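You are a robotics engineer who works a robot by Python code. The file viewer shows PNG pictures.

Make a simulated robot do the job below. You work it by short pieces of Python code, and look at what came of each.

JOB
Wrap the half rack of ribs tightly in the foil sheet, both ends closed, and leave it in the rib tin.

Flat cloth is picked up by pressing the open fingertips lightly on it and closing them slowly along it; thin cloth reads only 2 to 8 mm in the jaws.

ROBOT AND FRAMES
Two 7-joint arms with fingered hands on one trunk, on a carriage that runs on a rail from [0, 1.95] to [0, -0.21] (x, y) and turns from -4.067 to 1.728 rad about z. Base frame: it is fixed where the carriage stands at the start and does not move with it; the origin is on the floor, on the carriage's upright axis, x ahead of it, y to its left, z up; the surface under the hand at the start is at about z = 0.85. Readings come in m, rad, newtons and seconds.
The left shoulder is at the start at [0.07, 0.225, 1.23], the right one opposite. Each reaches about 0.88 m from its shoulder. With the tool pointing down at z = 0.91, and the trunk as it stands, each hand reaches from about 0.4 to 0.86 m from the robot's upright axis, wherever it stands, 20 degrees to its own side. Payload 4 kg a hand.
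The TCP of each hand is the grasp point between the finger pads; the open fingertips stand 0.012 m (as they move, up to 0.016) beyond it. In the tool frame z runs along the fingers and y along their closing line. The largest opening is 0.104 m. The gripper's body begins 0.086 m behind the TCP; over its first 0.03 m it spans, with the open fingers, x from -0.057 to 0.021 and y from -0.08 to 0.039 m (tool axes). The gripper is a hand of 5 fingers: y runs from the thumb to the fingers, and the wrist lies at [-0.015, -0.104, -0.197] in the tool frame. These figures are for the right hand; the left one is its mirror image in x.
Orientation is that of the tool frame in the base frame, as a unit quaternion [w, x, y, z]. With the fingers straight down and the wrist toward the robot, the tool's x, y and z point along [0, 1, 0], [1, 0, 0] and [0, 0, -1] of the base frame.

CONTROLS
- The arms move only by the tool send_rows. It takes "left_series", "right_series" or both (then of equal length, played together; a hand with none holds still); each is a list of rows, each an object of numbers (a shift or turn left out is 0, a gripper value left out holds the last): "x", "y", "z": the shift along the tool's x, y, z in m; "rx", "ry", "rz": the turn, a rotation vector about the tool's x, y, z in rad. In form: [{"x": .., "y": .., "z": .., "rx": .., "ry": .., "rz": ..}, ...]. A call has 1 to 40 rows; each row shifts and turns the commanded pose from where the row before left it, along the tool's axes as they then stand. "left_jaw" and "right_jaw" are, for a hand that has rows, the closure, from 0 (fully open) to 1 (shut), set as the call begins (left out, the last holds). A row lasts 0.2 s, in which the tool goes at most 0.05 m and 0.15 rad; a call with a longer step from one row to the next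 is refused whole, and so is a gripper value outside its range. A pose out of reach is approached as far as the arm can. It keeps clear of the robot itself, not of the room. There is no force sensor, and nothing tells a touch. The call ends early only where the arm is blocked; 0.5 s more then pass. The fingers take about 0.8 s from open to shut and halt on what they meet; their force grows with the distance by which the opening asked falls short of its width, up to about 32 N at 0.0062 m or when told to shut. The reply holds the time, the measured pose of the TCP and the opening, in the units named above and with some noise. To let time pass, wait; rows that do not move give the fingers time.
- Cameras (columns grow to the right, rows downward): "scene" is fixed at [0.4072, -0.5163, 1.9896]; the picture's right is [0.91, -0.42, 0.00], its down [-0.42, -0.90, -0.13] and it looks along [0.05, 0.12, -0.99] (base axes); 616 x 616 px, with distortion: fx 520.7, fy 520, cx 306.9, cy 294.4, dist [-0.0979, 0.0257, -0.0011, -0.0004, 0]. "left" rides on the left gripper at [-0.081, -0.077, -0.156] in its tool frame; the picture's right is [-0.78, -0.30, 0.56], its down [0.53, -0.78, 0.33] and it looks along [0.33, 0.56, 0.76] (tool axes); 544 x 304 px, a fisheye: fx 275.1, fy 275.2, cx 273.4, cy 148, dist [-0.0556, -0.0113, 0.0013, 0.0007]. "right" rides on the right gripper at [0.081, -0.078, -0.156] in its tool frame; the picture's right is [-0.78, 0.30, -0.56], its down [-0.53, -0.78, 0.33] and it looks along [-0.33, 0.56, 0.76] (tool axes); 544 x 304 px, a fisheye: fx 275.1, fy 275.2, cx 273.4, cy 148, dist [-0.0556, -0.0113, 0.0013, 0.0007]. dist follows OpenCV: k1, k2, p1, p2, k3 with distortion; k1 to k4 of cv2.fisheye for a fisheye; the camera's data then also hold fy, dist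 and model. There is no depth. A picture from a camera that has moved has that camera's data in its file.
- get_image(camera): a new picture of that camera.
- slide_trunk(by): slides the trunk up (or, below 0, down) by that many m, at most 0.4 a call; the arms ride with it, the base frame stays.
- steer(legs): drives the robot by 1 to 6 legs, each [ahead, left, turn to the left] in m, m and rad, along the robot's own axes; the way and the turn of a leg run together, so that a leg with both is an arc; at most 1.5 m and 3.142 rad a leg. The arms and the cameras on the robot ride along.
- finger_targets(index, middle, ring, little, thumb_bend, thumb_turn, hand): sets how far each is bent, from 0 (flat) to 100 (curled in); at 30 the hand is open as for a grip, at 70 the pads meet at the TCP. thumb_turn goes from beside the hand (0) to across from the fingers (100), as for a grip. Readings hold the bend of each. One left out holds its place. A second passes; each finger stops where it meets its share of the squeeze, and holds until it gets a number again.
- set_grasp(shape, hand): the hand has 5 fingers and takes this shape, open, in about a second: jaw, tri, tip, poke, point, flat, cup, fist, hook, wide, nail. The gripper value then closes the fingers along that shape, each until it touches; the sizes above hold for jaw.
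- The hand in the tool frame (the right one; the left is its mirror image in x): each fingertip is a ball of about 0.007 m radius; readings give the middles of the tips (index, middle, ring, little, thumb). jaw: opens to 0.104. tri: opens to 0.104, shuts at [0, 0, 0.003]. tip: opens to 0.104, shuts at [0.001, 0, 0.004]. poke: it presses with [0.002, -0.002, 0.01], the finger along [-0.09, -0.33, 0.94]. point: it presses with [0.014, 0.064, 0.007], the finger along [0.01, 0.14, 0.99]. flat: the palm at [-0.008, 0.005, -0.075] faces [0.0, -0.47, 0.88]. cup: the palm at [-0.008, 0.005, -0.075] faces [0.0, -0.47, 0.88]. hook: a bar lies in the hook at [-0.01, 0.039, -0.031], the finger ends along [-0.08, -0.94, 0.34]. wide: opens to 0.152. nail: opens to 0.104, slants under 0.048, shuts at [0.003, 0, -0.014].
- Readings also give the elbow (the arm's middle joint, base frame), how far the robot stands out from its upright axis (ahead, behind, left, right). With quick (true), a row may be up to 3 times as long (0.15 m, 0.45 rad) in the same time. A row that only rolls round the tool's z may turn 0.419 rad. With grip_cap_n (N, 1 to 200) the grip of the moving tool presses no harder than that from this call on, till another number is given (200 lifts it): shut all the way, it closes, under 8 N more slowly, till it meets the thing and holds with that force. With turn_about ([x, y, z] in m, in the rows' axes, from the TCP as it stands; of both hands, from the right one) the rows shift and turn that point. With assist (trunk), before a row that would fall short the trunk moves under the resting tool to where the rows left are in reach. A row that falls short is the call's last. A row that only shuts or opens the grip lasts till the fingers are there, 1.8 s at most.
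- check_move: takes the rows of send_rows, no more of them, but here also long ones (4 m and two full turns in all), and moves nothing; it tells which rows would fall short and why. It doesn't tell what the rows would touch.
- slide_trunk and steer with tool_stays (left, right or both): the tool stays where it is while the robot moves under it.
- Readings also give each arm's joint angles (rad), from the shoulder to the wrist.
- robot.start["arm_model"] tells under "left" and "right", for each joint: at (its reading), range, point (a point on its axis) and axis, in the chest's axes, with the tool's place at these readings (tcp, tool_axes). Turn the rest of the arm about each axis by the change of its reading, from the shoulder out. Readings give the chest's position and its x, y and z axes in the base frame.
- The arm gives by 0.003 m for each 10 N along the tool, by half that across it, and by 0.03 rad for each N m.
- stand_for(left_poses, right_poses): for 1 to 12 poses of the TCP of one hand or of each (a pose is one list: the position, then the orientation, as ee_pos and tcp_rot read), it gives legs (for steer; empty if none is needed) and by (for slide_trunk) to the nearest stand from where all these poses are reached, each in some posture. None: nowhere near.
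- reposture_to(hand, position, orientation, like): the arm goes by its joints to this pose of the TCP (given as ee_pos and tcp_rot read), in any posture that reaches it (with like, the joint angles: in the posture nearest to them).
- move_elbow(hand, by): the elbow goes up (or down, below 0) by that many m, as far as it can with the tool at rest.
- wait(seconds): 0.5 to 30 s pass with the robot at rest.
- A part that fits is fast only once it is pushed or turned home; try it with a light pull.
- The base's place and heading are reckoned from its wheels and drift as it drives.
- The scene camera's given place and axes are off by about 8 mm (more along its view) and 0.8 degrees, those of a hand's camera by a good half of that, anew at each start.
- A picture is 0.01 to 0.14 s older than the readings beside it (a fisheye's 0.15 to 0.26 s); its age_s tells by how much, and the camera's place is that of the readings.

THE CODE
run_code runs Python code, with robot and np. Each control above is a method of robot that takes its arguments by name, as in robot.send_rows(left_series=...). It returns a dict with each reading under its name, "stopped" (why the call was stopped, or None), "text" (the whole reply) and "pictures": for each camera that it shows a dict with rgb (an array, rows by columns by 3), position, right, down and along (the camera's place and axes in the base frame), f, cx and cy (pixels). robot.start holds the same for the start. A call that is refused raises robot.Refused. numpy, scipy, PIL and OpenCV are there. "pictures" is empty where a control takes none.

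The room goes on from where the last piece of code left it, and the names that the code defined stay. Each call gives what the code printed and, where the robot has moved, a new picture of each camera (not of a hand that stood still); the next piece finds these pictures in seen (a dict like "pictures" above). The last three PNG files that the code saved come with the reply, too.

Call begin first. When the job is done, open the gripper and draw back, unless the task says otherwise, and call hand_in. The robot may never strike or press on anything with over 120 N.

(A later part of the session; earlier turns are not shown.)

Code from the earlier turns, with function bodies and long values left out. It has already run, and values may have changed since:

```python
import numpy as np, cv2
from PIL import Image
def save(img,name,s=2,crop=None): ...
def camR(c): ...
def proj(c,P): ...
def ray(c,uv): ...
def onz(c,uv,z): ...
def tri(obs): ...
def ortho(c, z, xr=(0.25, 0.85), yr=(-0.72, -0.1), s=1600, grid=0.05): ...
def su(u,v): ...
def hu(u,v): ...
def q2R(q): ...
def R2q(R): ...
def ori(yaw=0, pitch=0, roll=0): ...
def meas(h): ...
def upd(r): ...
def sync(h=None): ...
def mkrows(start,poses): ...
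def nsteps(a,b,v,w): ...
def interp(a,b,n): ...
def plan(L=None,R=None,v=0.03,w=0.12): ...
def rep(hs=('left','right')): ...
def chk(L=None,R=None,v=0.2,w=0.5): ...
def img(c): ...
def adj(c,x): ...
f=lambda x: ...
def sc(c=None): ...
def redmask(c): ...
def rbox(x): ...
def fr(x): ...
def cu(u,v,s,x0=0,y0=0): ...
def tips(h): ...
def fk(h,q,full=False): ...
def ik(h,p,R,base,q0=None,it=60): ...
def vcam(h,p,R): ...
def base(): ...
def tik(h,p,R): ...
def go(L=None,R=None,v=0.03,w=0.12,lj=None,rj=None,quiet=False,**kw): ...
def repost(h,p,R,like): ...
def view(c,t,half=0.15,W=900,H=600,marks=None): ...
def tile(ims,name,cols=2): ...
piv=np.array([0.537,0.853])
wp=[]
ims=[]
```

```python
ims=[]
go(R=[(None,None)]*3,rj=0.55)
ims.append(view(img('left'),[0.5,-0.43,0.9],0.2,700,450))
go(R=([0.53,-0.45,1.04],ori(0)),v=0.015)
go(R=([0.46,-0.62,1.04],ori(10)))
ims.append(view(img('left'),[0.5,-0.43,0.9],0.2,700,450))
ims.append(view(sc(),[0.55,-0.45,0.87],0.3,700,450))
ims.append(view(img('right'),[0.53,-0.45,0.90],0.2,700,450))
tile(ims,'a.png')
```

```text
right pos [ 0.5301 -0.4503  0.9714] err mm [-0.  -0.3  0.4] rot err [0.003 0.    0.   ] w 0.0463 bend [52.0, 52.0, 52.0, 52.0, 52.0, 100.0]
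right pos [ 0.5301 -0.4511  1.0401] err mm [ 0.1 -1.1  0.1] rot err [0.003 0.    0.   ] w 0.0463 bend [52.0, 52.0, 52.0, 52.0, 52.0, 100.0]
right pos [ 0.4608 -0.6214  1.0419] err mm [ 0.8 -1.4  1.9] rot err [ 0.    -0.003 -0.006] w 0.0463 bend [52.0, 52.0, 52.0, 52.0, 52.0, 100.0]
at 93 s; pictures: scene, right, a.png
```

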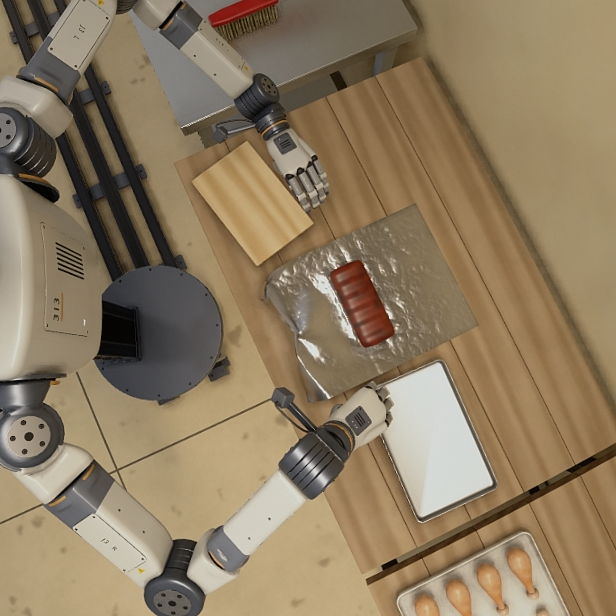

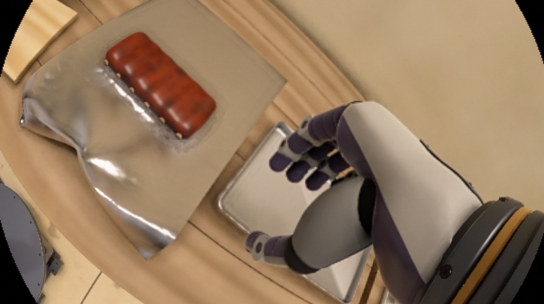

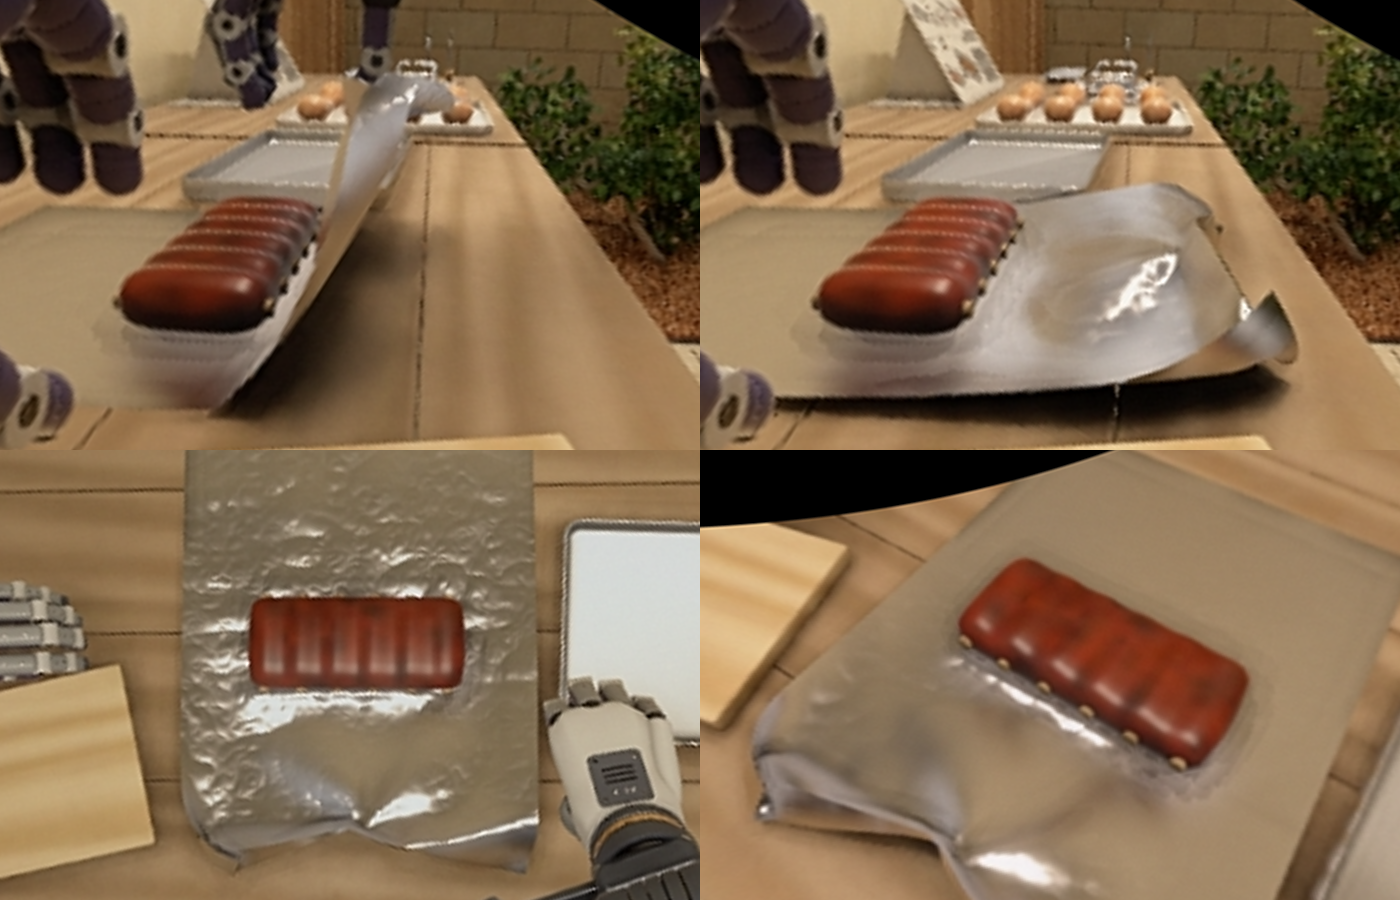

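```python
go(R=([0.47,-0.52,0.97],ori(15,-10)),L=([0.53,-0.25,0.97],ori(-85,25)))
cl=img('left'); cr=img('right'); s=sc()
tile([view(cl,[0.42,-0.42,0.86],0.17),view(cr,[0.43,-0.43,0.86],0.2)],'a.png',1)
save(ortho(s,0.86),'b.png',1)
```

```text
left pos [ 0.5319 -0.2523  0.9668] err mm [ 1.9 -2.3 -3.2] rot err [-0.004  0.005  0.002] w 0.0528 bend [50.0, 50.0, 50.0, 50.0, 51.0, 100.0]
right pos [ 0.4716 -0.5191  0.969 ] err mm [ 1.6  0.9 -1. ] rot err [-0.001  0.001  0.002] w 0.0463 bend [52.0, 52.0, 52.0, 52.0, 52.0, 100.0]
at 94 s; pictures: scene, right, left, a.png, b.png
```

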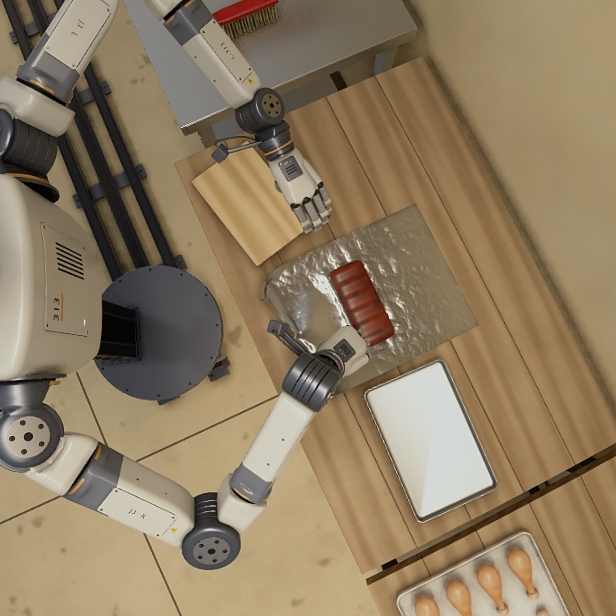

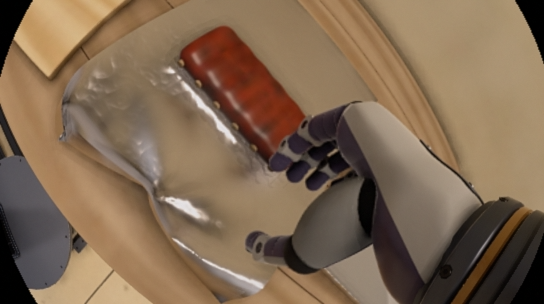

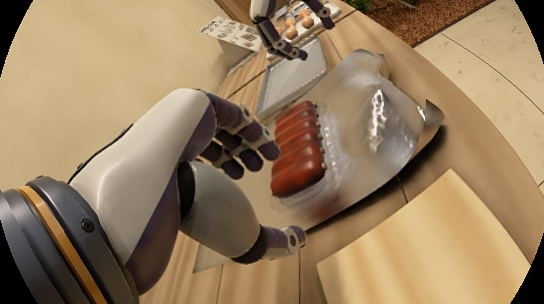

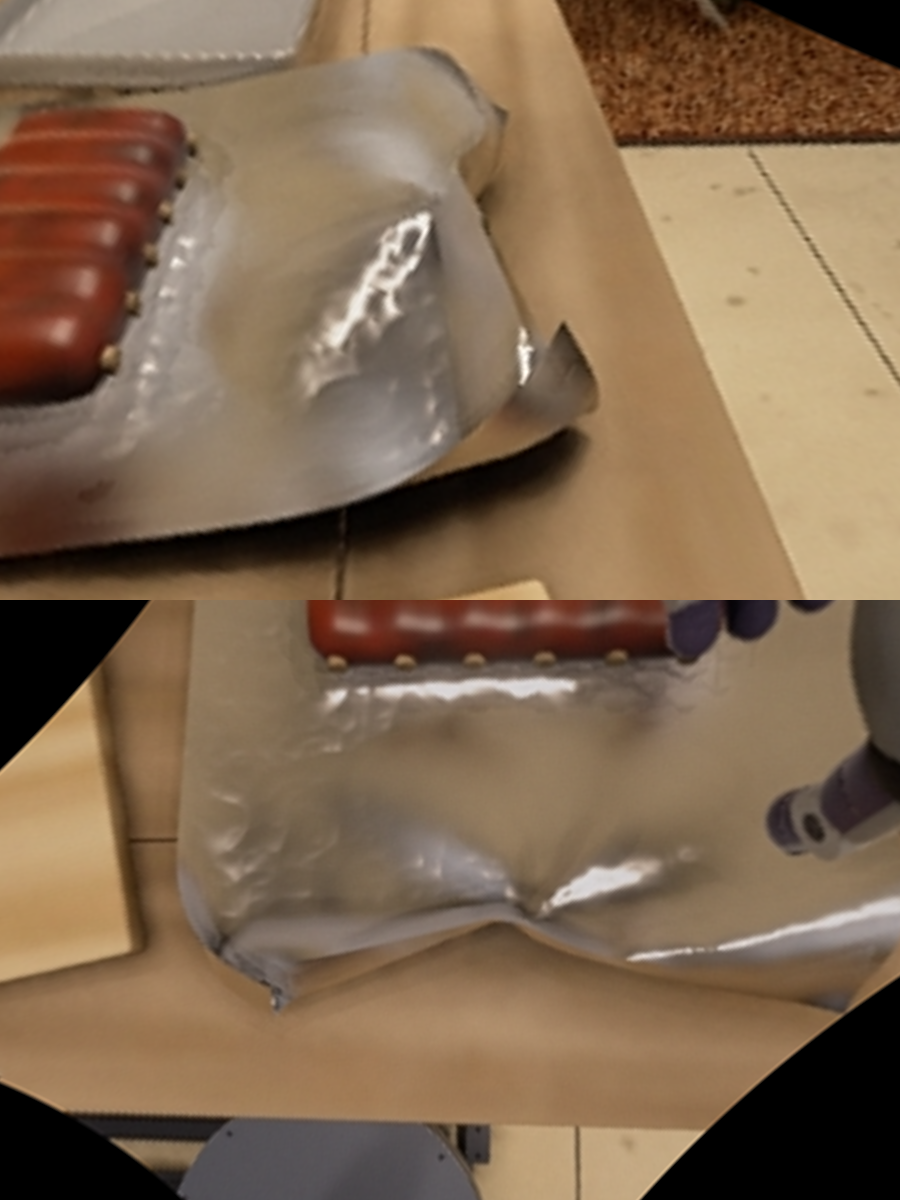

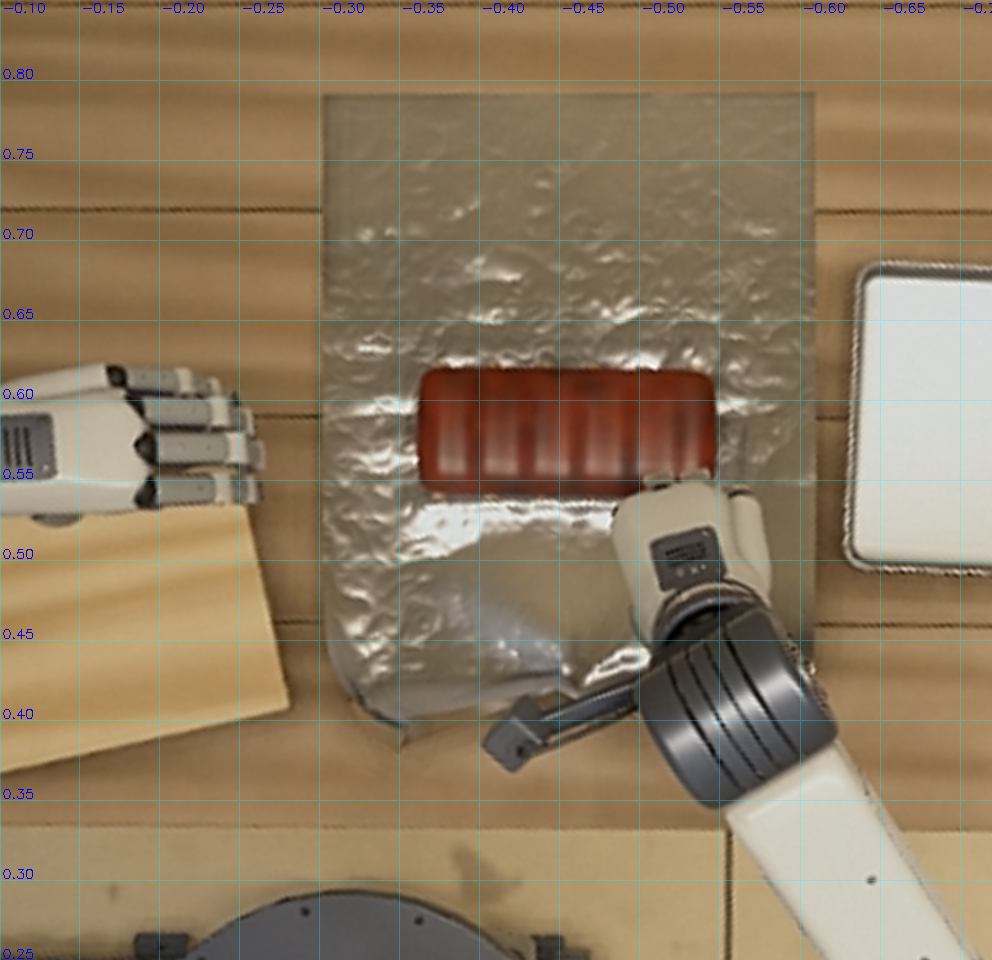

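```python
vl=view(cl,[0.42,-0.42,0.86],0.17); vr=view(cr,[0.43,-0.43,0.86],0.2)
print(tri([(vl,(437,195)),(vr,(520,315))]))
print('corner',tri([(vl,(563,321)),(vr,(277,400))]))
go(L=([0.53,-0.23,0.95],ori(-88,42)))
go(R=([0.418,-0.45,0.92],ori(0)),rj=0.6)
go(R=([0.418,-0.45,0.885],ori(0)),v=0.01)
tile([view(img('left'),[0.43,-0.43,0.87],0.15),view(img('right'),[0.42,-0.44,0.87],0.12)],'a.png',1)
```

```text
(array([ 0.4221, -0.4604,  0.8823]), [0.0008, 0.0008])
corner (array([ 0.3875, -0.3638,  0.8913]), [0.0001, 0.0001])
left pos [ 0.5303 -0.2308  0.9505] err mm [ 0.3 -0.8  0.5] rot err [-0.003  0.     0.006] w 0.0528 bend [50.0, 50.0, 50.0, 50.0, 51.0, 100.0]
right pos [ 0.4174 -0.4493  0.9191] err mm [-0.6  0.7 -0.9] rot err [-0.  0.  0.] w 0.0419 bend [54.0, 54.0, 54.0, 54.0, 53.0, 100.0]
right pos [ 0.4164 -0.4497  0.8852] err mm [-1.6  0.3  0.2] rot err [-0.  0.  0.] w 0.0419 bend [54.0, 54.0, 54.0, 54.0, 53.0, 100.0]
at 98 s; pictures: scene, right, left, a.png
```

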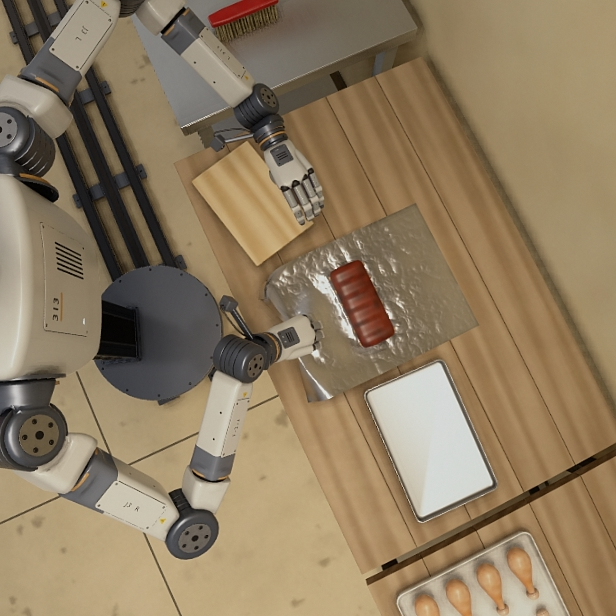

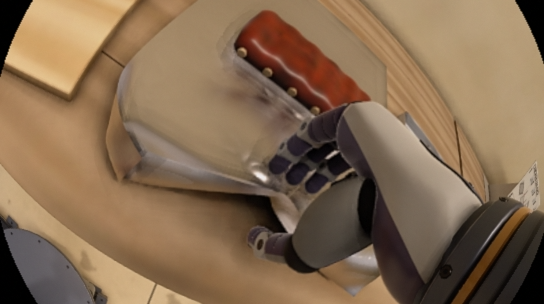

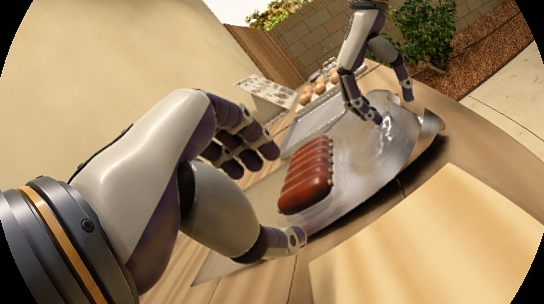

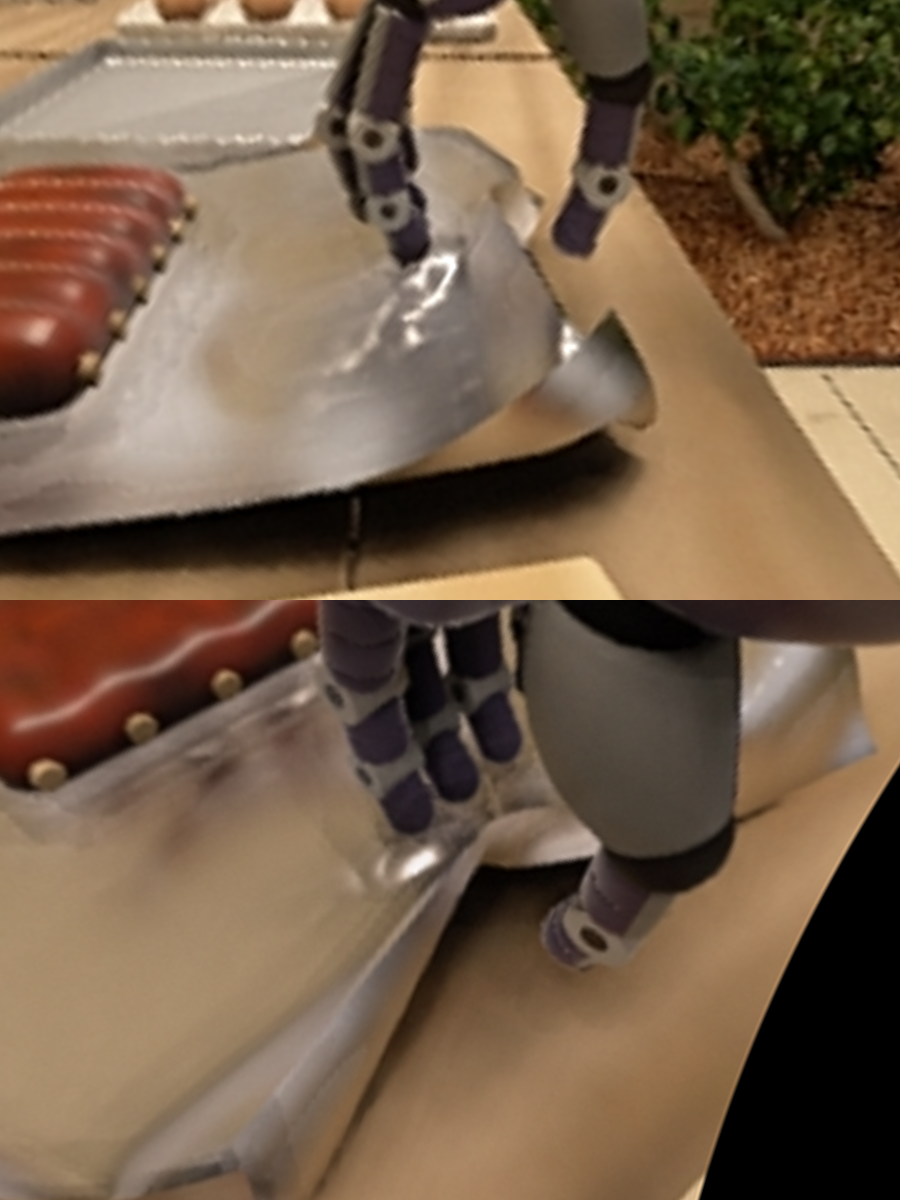

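```python
go(R=([0.420,-0.452,0.864],ori(0)),v=0.006)
go(R=[(None,None)]*2,rj=0.8,quiet=True)
go(R=[(None,None)]*6,rj=1.0)
chk(L=[([0.45,-0.36,0.92],ori(-90)),([0.45,-0.36,0.868],ori(-90)),([0.375,-0.315,0.868],ori(-90))])
go(L=([0.455,-0.345,0.93],ori(-90)),lj=0.9)
cl=img('left'); cr=img('right')
tile([view(cl,[0.42,-0.36,0.87],0.12),view(cr,[0.42,-0.38,0.87],0.13)],'a.png',1)
```

```text
right pos [ 0.4184 -0.4517  0.8641] err mm [-1.6  0.3  0.1] rot err [-0.  0.  0.] w 0.0419 bend [54.0, 54.0, 54.0, 54.0, 53.0, 100.0]
right pos [ 0.4185 -0.452   0.8642] err mm [-1.5  0.   0.2] rot err [-0.  0.  0.] w 0.0 bend [67.0, 70.0, 72.0, 71.0, 32.0, 100.0]
every row is in reach
left fingertips at the last pose, as now bent (base frame): [[0.37, -0.35, 0.863], [0.387, -0.35, 0.864], [0.403, -0.351, 0.867], [0.418, -0.351, 0.879], [0.376, -0.283, 0.864]]
left pos [ 0.4556 -0.3457  0.9298] err mm [ 0.6 -0.7 -0.2] rot err [0.    0.002 0.006] w 0.0102 bend [66.0, 66.0, 66.0, 66.0, 66.0, 100.0]
at 107 s; pictures: scene, right, left, a.png
```

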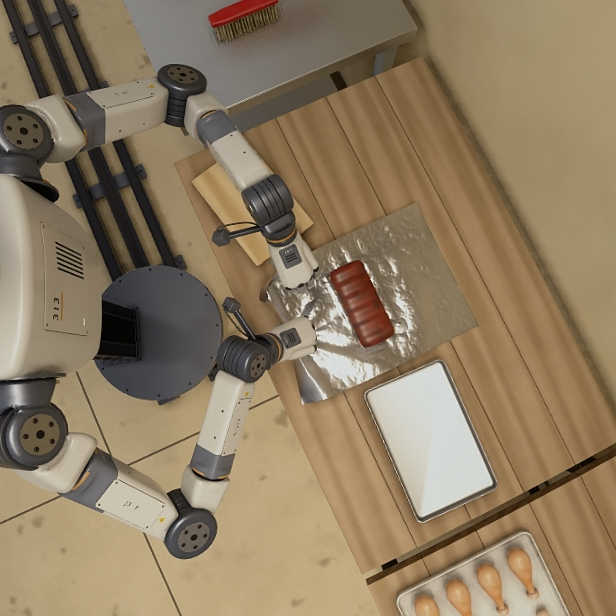

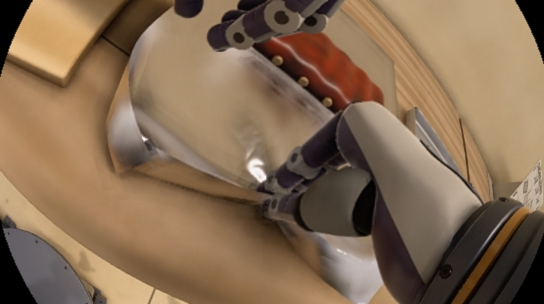

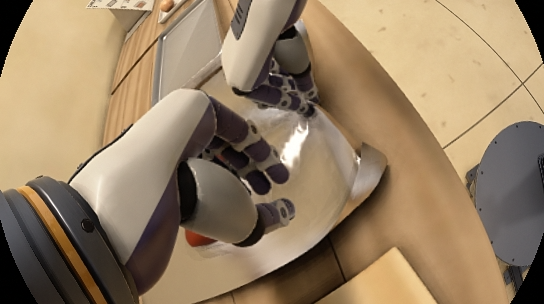

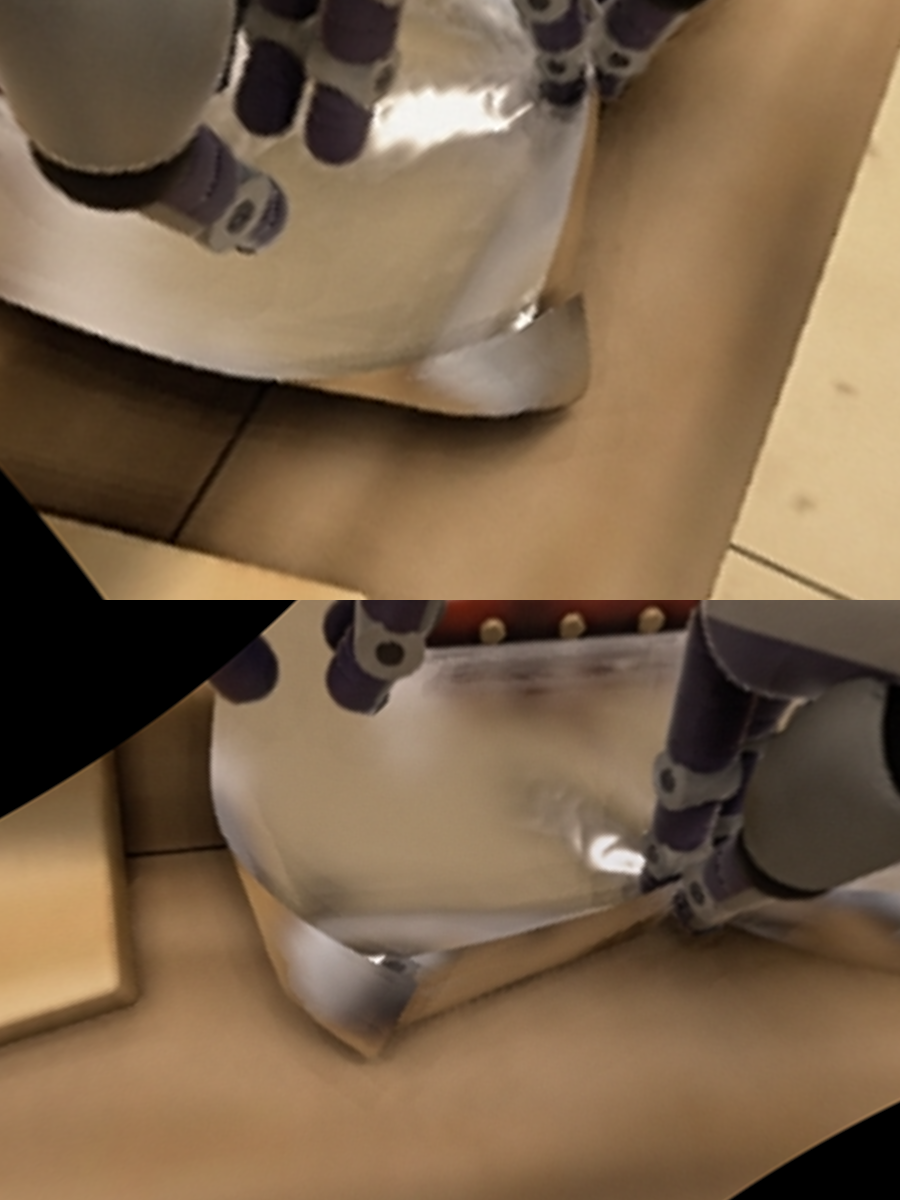

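```python
print(tips('right'))
ims=[]
def two(t,half=0.13): return [view(img('left'),t,half,700,450),view(img('right'),t,half,700,450)]
go(L=([0.435,-0.362,0.90],ori(-90)),v=0.015)
go(L=([0.43,-0.362,0.868],ori(-90)),v=0.008)
ims+=two([0.41,-0.36,0.87])
go(L=([0.39,-0.345,0.866],ori(-90)),v=0.006)
ims+=two([0.41,-0.36,0.87])
tile(ims,'a.png')
```

```text
[[ 0.4227 -0.445   0.8592]
 [ 0.4232 -0.4621  0.8588]
 [ 0.4194 -0.48    0.8636]
 [ 0.4207 -0.495   0.8768]
 [ 0.4135 -0.4532  0.8604]]
left pos [ 0.4358 -0.3654  0.8988] err mm [ 0.8 -3.4 -1.2] rot err [-0.002  0.004  0.006] w 0.0103 bend [66.0, 66.0, 66.0, 66.0, 66.0, 100.0]
left pos [ 0.4304 -0.3635  0.8655] err mm [ 0.4 -1.5 -2.5] rot err [-0.002  0.004  0.004] w 0.0103 bend [66.0, 66.0, 66.0, 66.0, 66.0, 100.0]
left pos [ 0.3913 -0.3463  0.8669] err mm [ 1.3 -1.3  0.9] rot err [-0.002  0.004  0.006] w 0.0111 bend [67.0, 66.0, 66.0, 66.0, 66.0, 100.0]
at 112 s; pictures: scene, left, a.png
```

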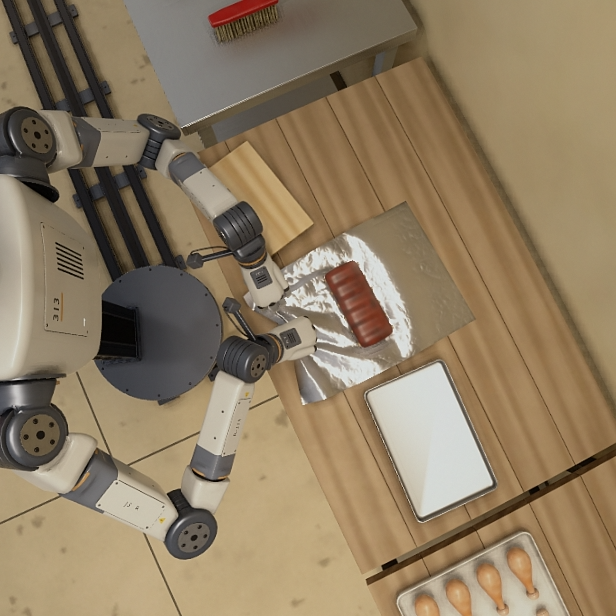

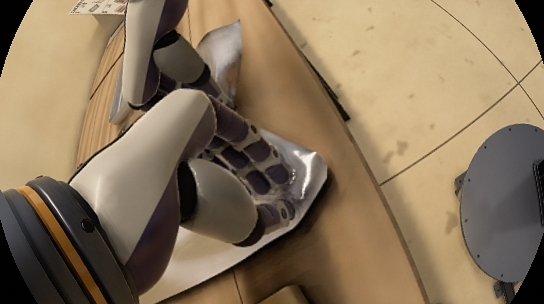

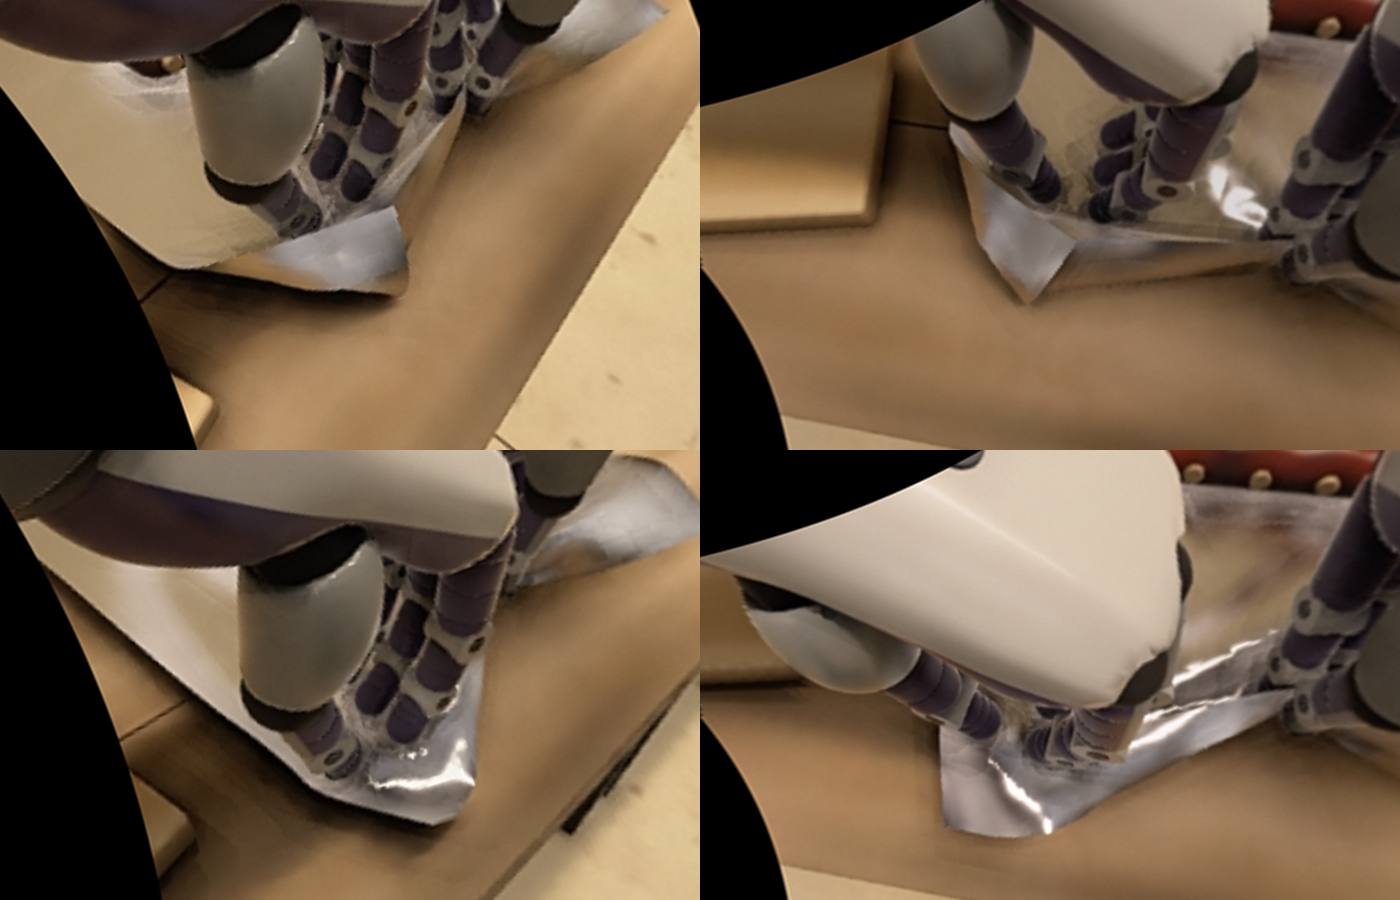

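```python
ims=[]
go(L=([0.39,-0.345,0.905],ori(-90)),v=0.012)
ims+=two([0.40,-0.35,0.87])
vl,vr=ims
save(ortho(img('right'),0.865,(0.3,0.65),(-0.65,-0.25),2000),'b.png',1)
tile(ims,'a.png')
```

```text
left pos [ 0.3898 -0.3478  0.9051] err mm [-0.2 -2.8  0.1] rot err [-0.002  0.004  0.006] w 0.0111 bend [66.0, 66.0, 66.0, 66.0, 66.0, 100.0]
at 114 s; pictures: scene, left, b.png, a.png
```

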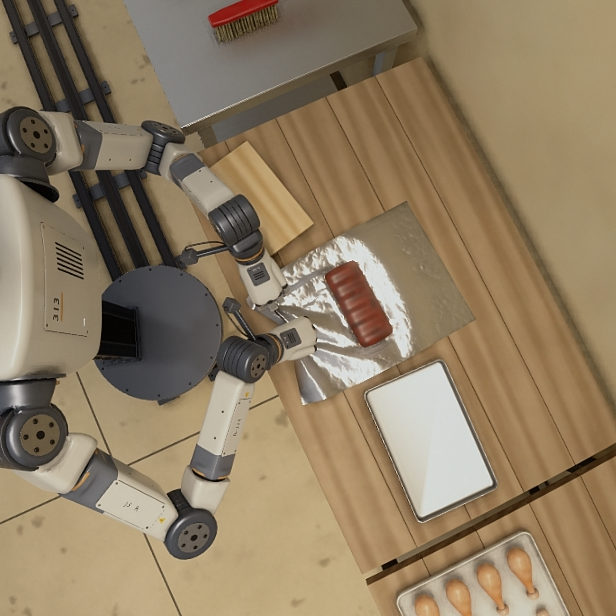

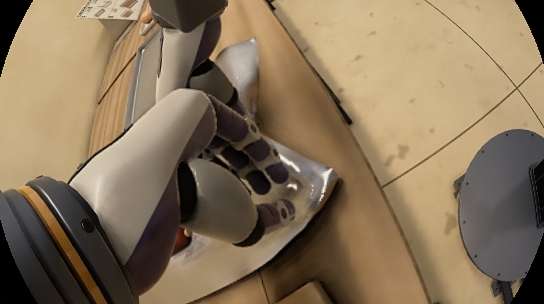

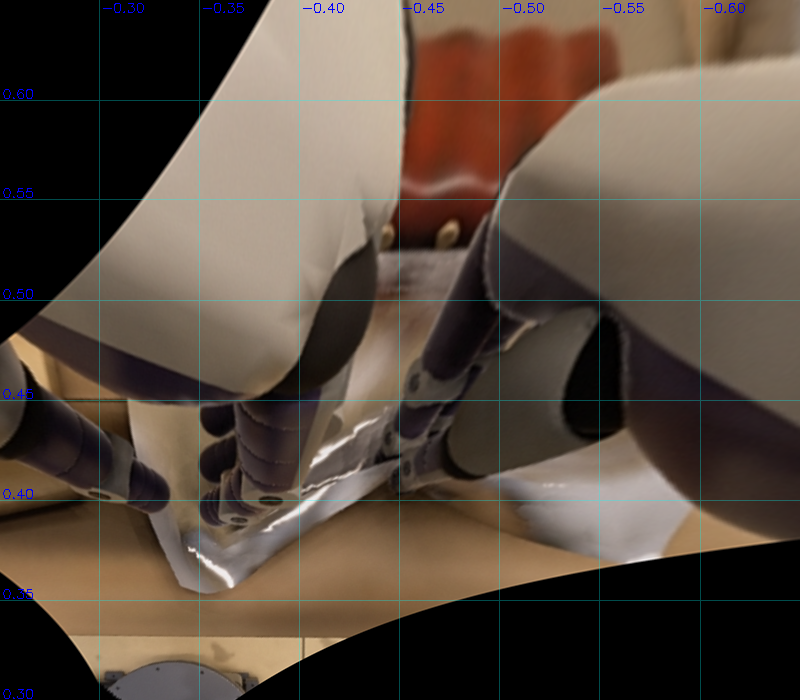

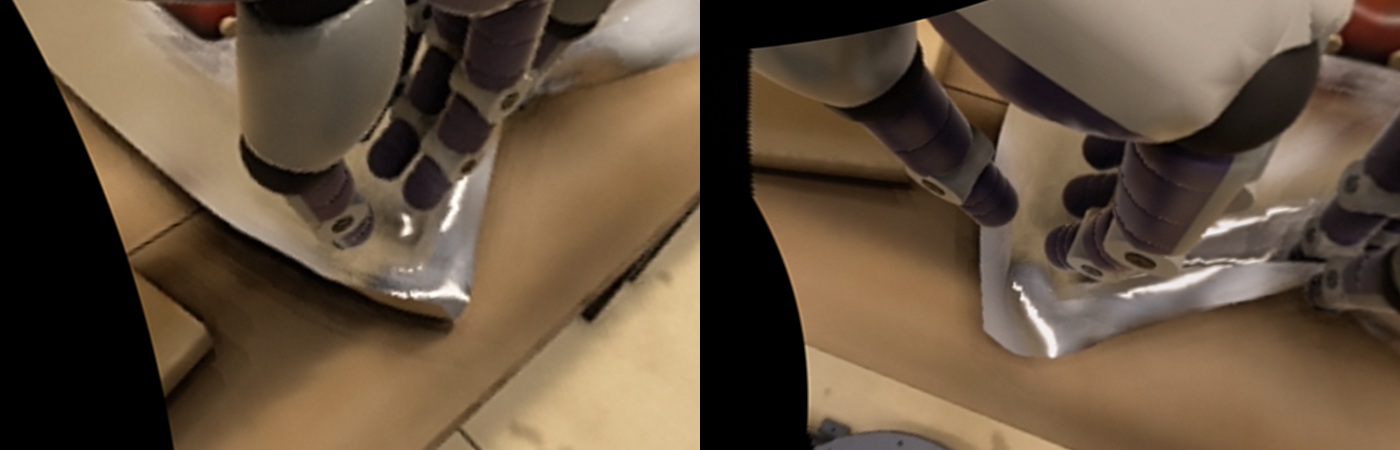

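```python
go(L=([0.40,-0.31,0.95],ori(-90)))
go(L=([0.50,-0.21,0.96],ori(-88,40)))
chk(R=([0.335,-0.46,0.885],ori(-5)))
go(R=([0.415,-0.452,0.885],ori(0)),v=0.006)
go(R=([0.385,-0.455,0.885],ori(-2)),v=0.005)
tile([view(img('left'),[0.47,-0.43,0.87],0.2),view(img('right'),[0.42,-0.42,0.87],0.17)],'a.png',1)
save(ortho(sc(),0.86),'b.png',1)
```

```text
left pos [ 0.4004 -0.3132  0.948 ] err mm [ 0.4 -3.2 -2. ] rot err [-0.002  0.004  0.004] w 0.0112 bend [66.0, 66.0, 66.0, 66.0, 66.0, 100.0]
left pos [ 0.5011 -0.209   0.9587] err mm [ 1.1  1.  -1.3] rot err [-0.009  0.001  0.003] w 0.0112 bend [66.0, 66.0, 66.0, 66.0, 66.0, 100.0]
every row is in reach
right fingertips at the last pose, as now bent (base frame): [[0.339, -0.453, 0.88], [0.339, -0.471, 0.88], [0.332, -0.488, 0.884], [0.333, -0.503, 0.897], [0.33, -0.461, 0.881]]
right pos [ 0.415  -0.4522  0.8852] err mm [ 0.  -0.2  0.2] rot err [0. 0. 0.] w 0.0 bend [67.0, 70.0, 72.0, 71.0, 70.0, 100.0]
right pos [ 0.3851 -0.4549  0.8846] err mm [ 0.1  0.1 -0.4] rot err [ 0.001 -0.004  0.007] w 0.0 bend [67.0, 70.0, 71.0, 71.0, 70.0, 100.0]
at 120 s; pictures: scene, right, left, a.png, b.png
```

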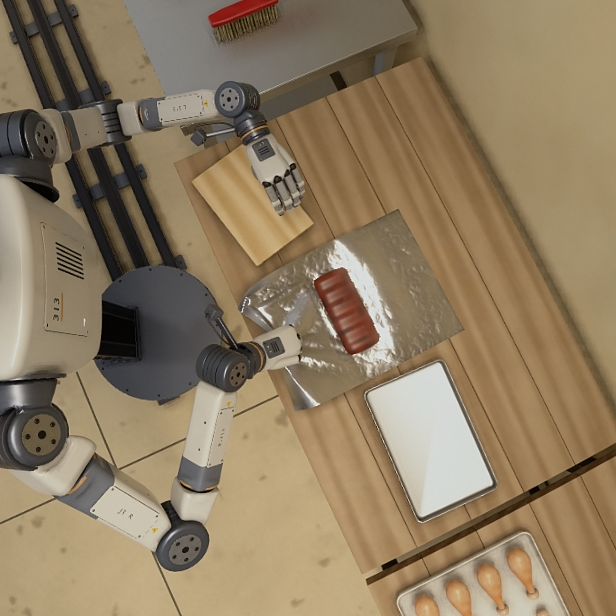

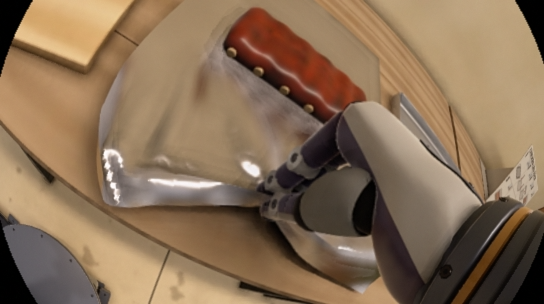

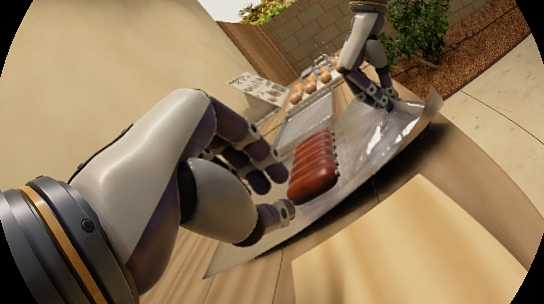

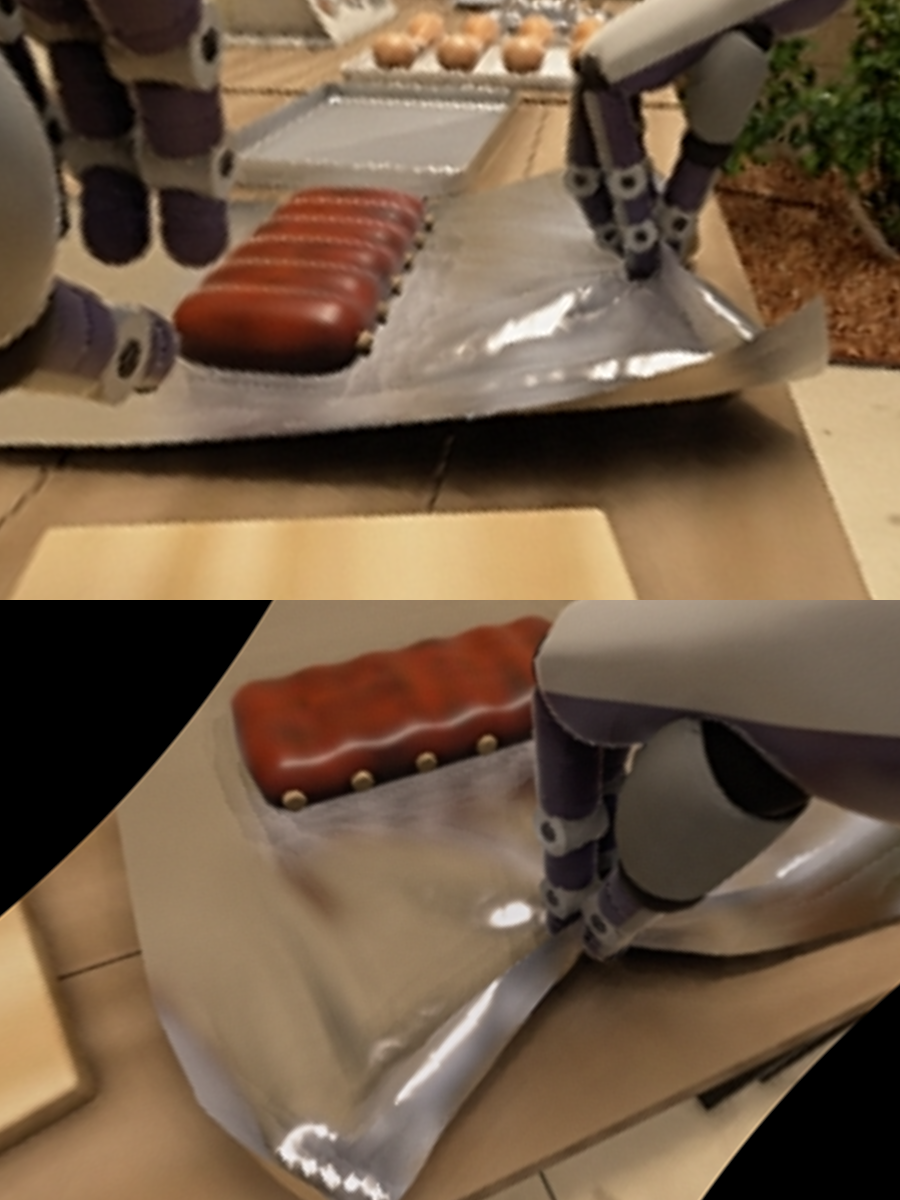

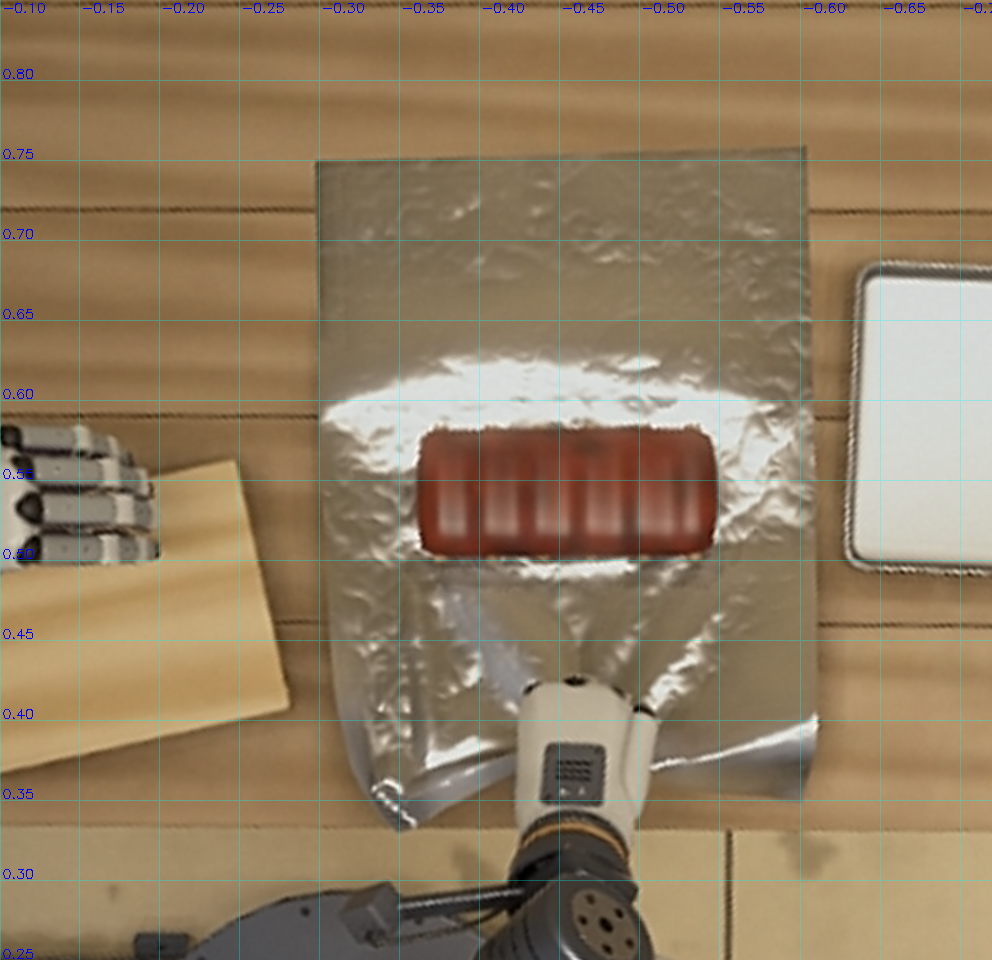

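```python
go(R=([0.342,-0.462,0.885],ori(-2)),v=0.005)
save(ortho(sc(),0.875),'b.png',1)
piv=np.array([0.459,0.853]); wp=[]
for a in np.radians(np.arange(18,91,8)):
    rr=0.116
    wp.append(([piv[0]-rr*np.cos(a)-0.003,-0.461,piv[1]+rr*np.sin(a)+0.010],ori(-1)))
ims=[]
go(R=wp[:5],v=0.01)
ims.append(view(img('left'),[0.45,-0.43,0.9],0.2,700,450))
go(R=wp[5:],v=0.01)
ims.append(view(img('left'),[0.45,-0.43,0.9],0.2,700,450))
ims.append(view(sc(),[0.5,-0.45,0.87],0.3,700,450))
ims.append(view(img('right'),[0.46,-0.40,0.90],0.15,700,450))
tile(ims,'a.png')
```

```text
right pos [ 0.3427 -0.461   0.8858] err mm [0.7 1.  0.8] rot err [-0.    -0.003  0.007] w 0.0 bend [67.0, 70.0, 71.0, 71.0, 70.0, 100.0]
right pos [ 0.3812 -0.4594  0.9525] err mm [-0.2  1.6  0.6] rot err [-0.    -0.003 -0.002] w 0.0 bend [67.0, 70.0, 72.0, 71.0, 70.0, 100.0]
right pos [ 0.4546 -0.4618  0.9796] err mm [-1.4 -0.8  0.6] rot err [ 0.001 -0.001 -0.002] w 0.0 bend [67.0, 70.0, 72.0, 71.0, 70.0, 100.0]
at 127 s; pictures: scene, right, b.png, a.png
```

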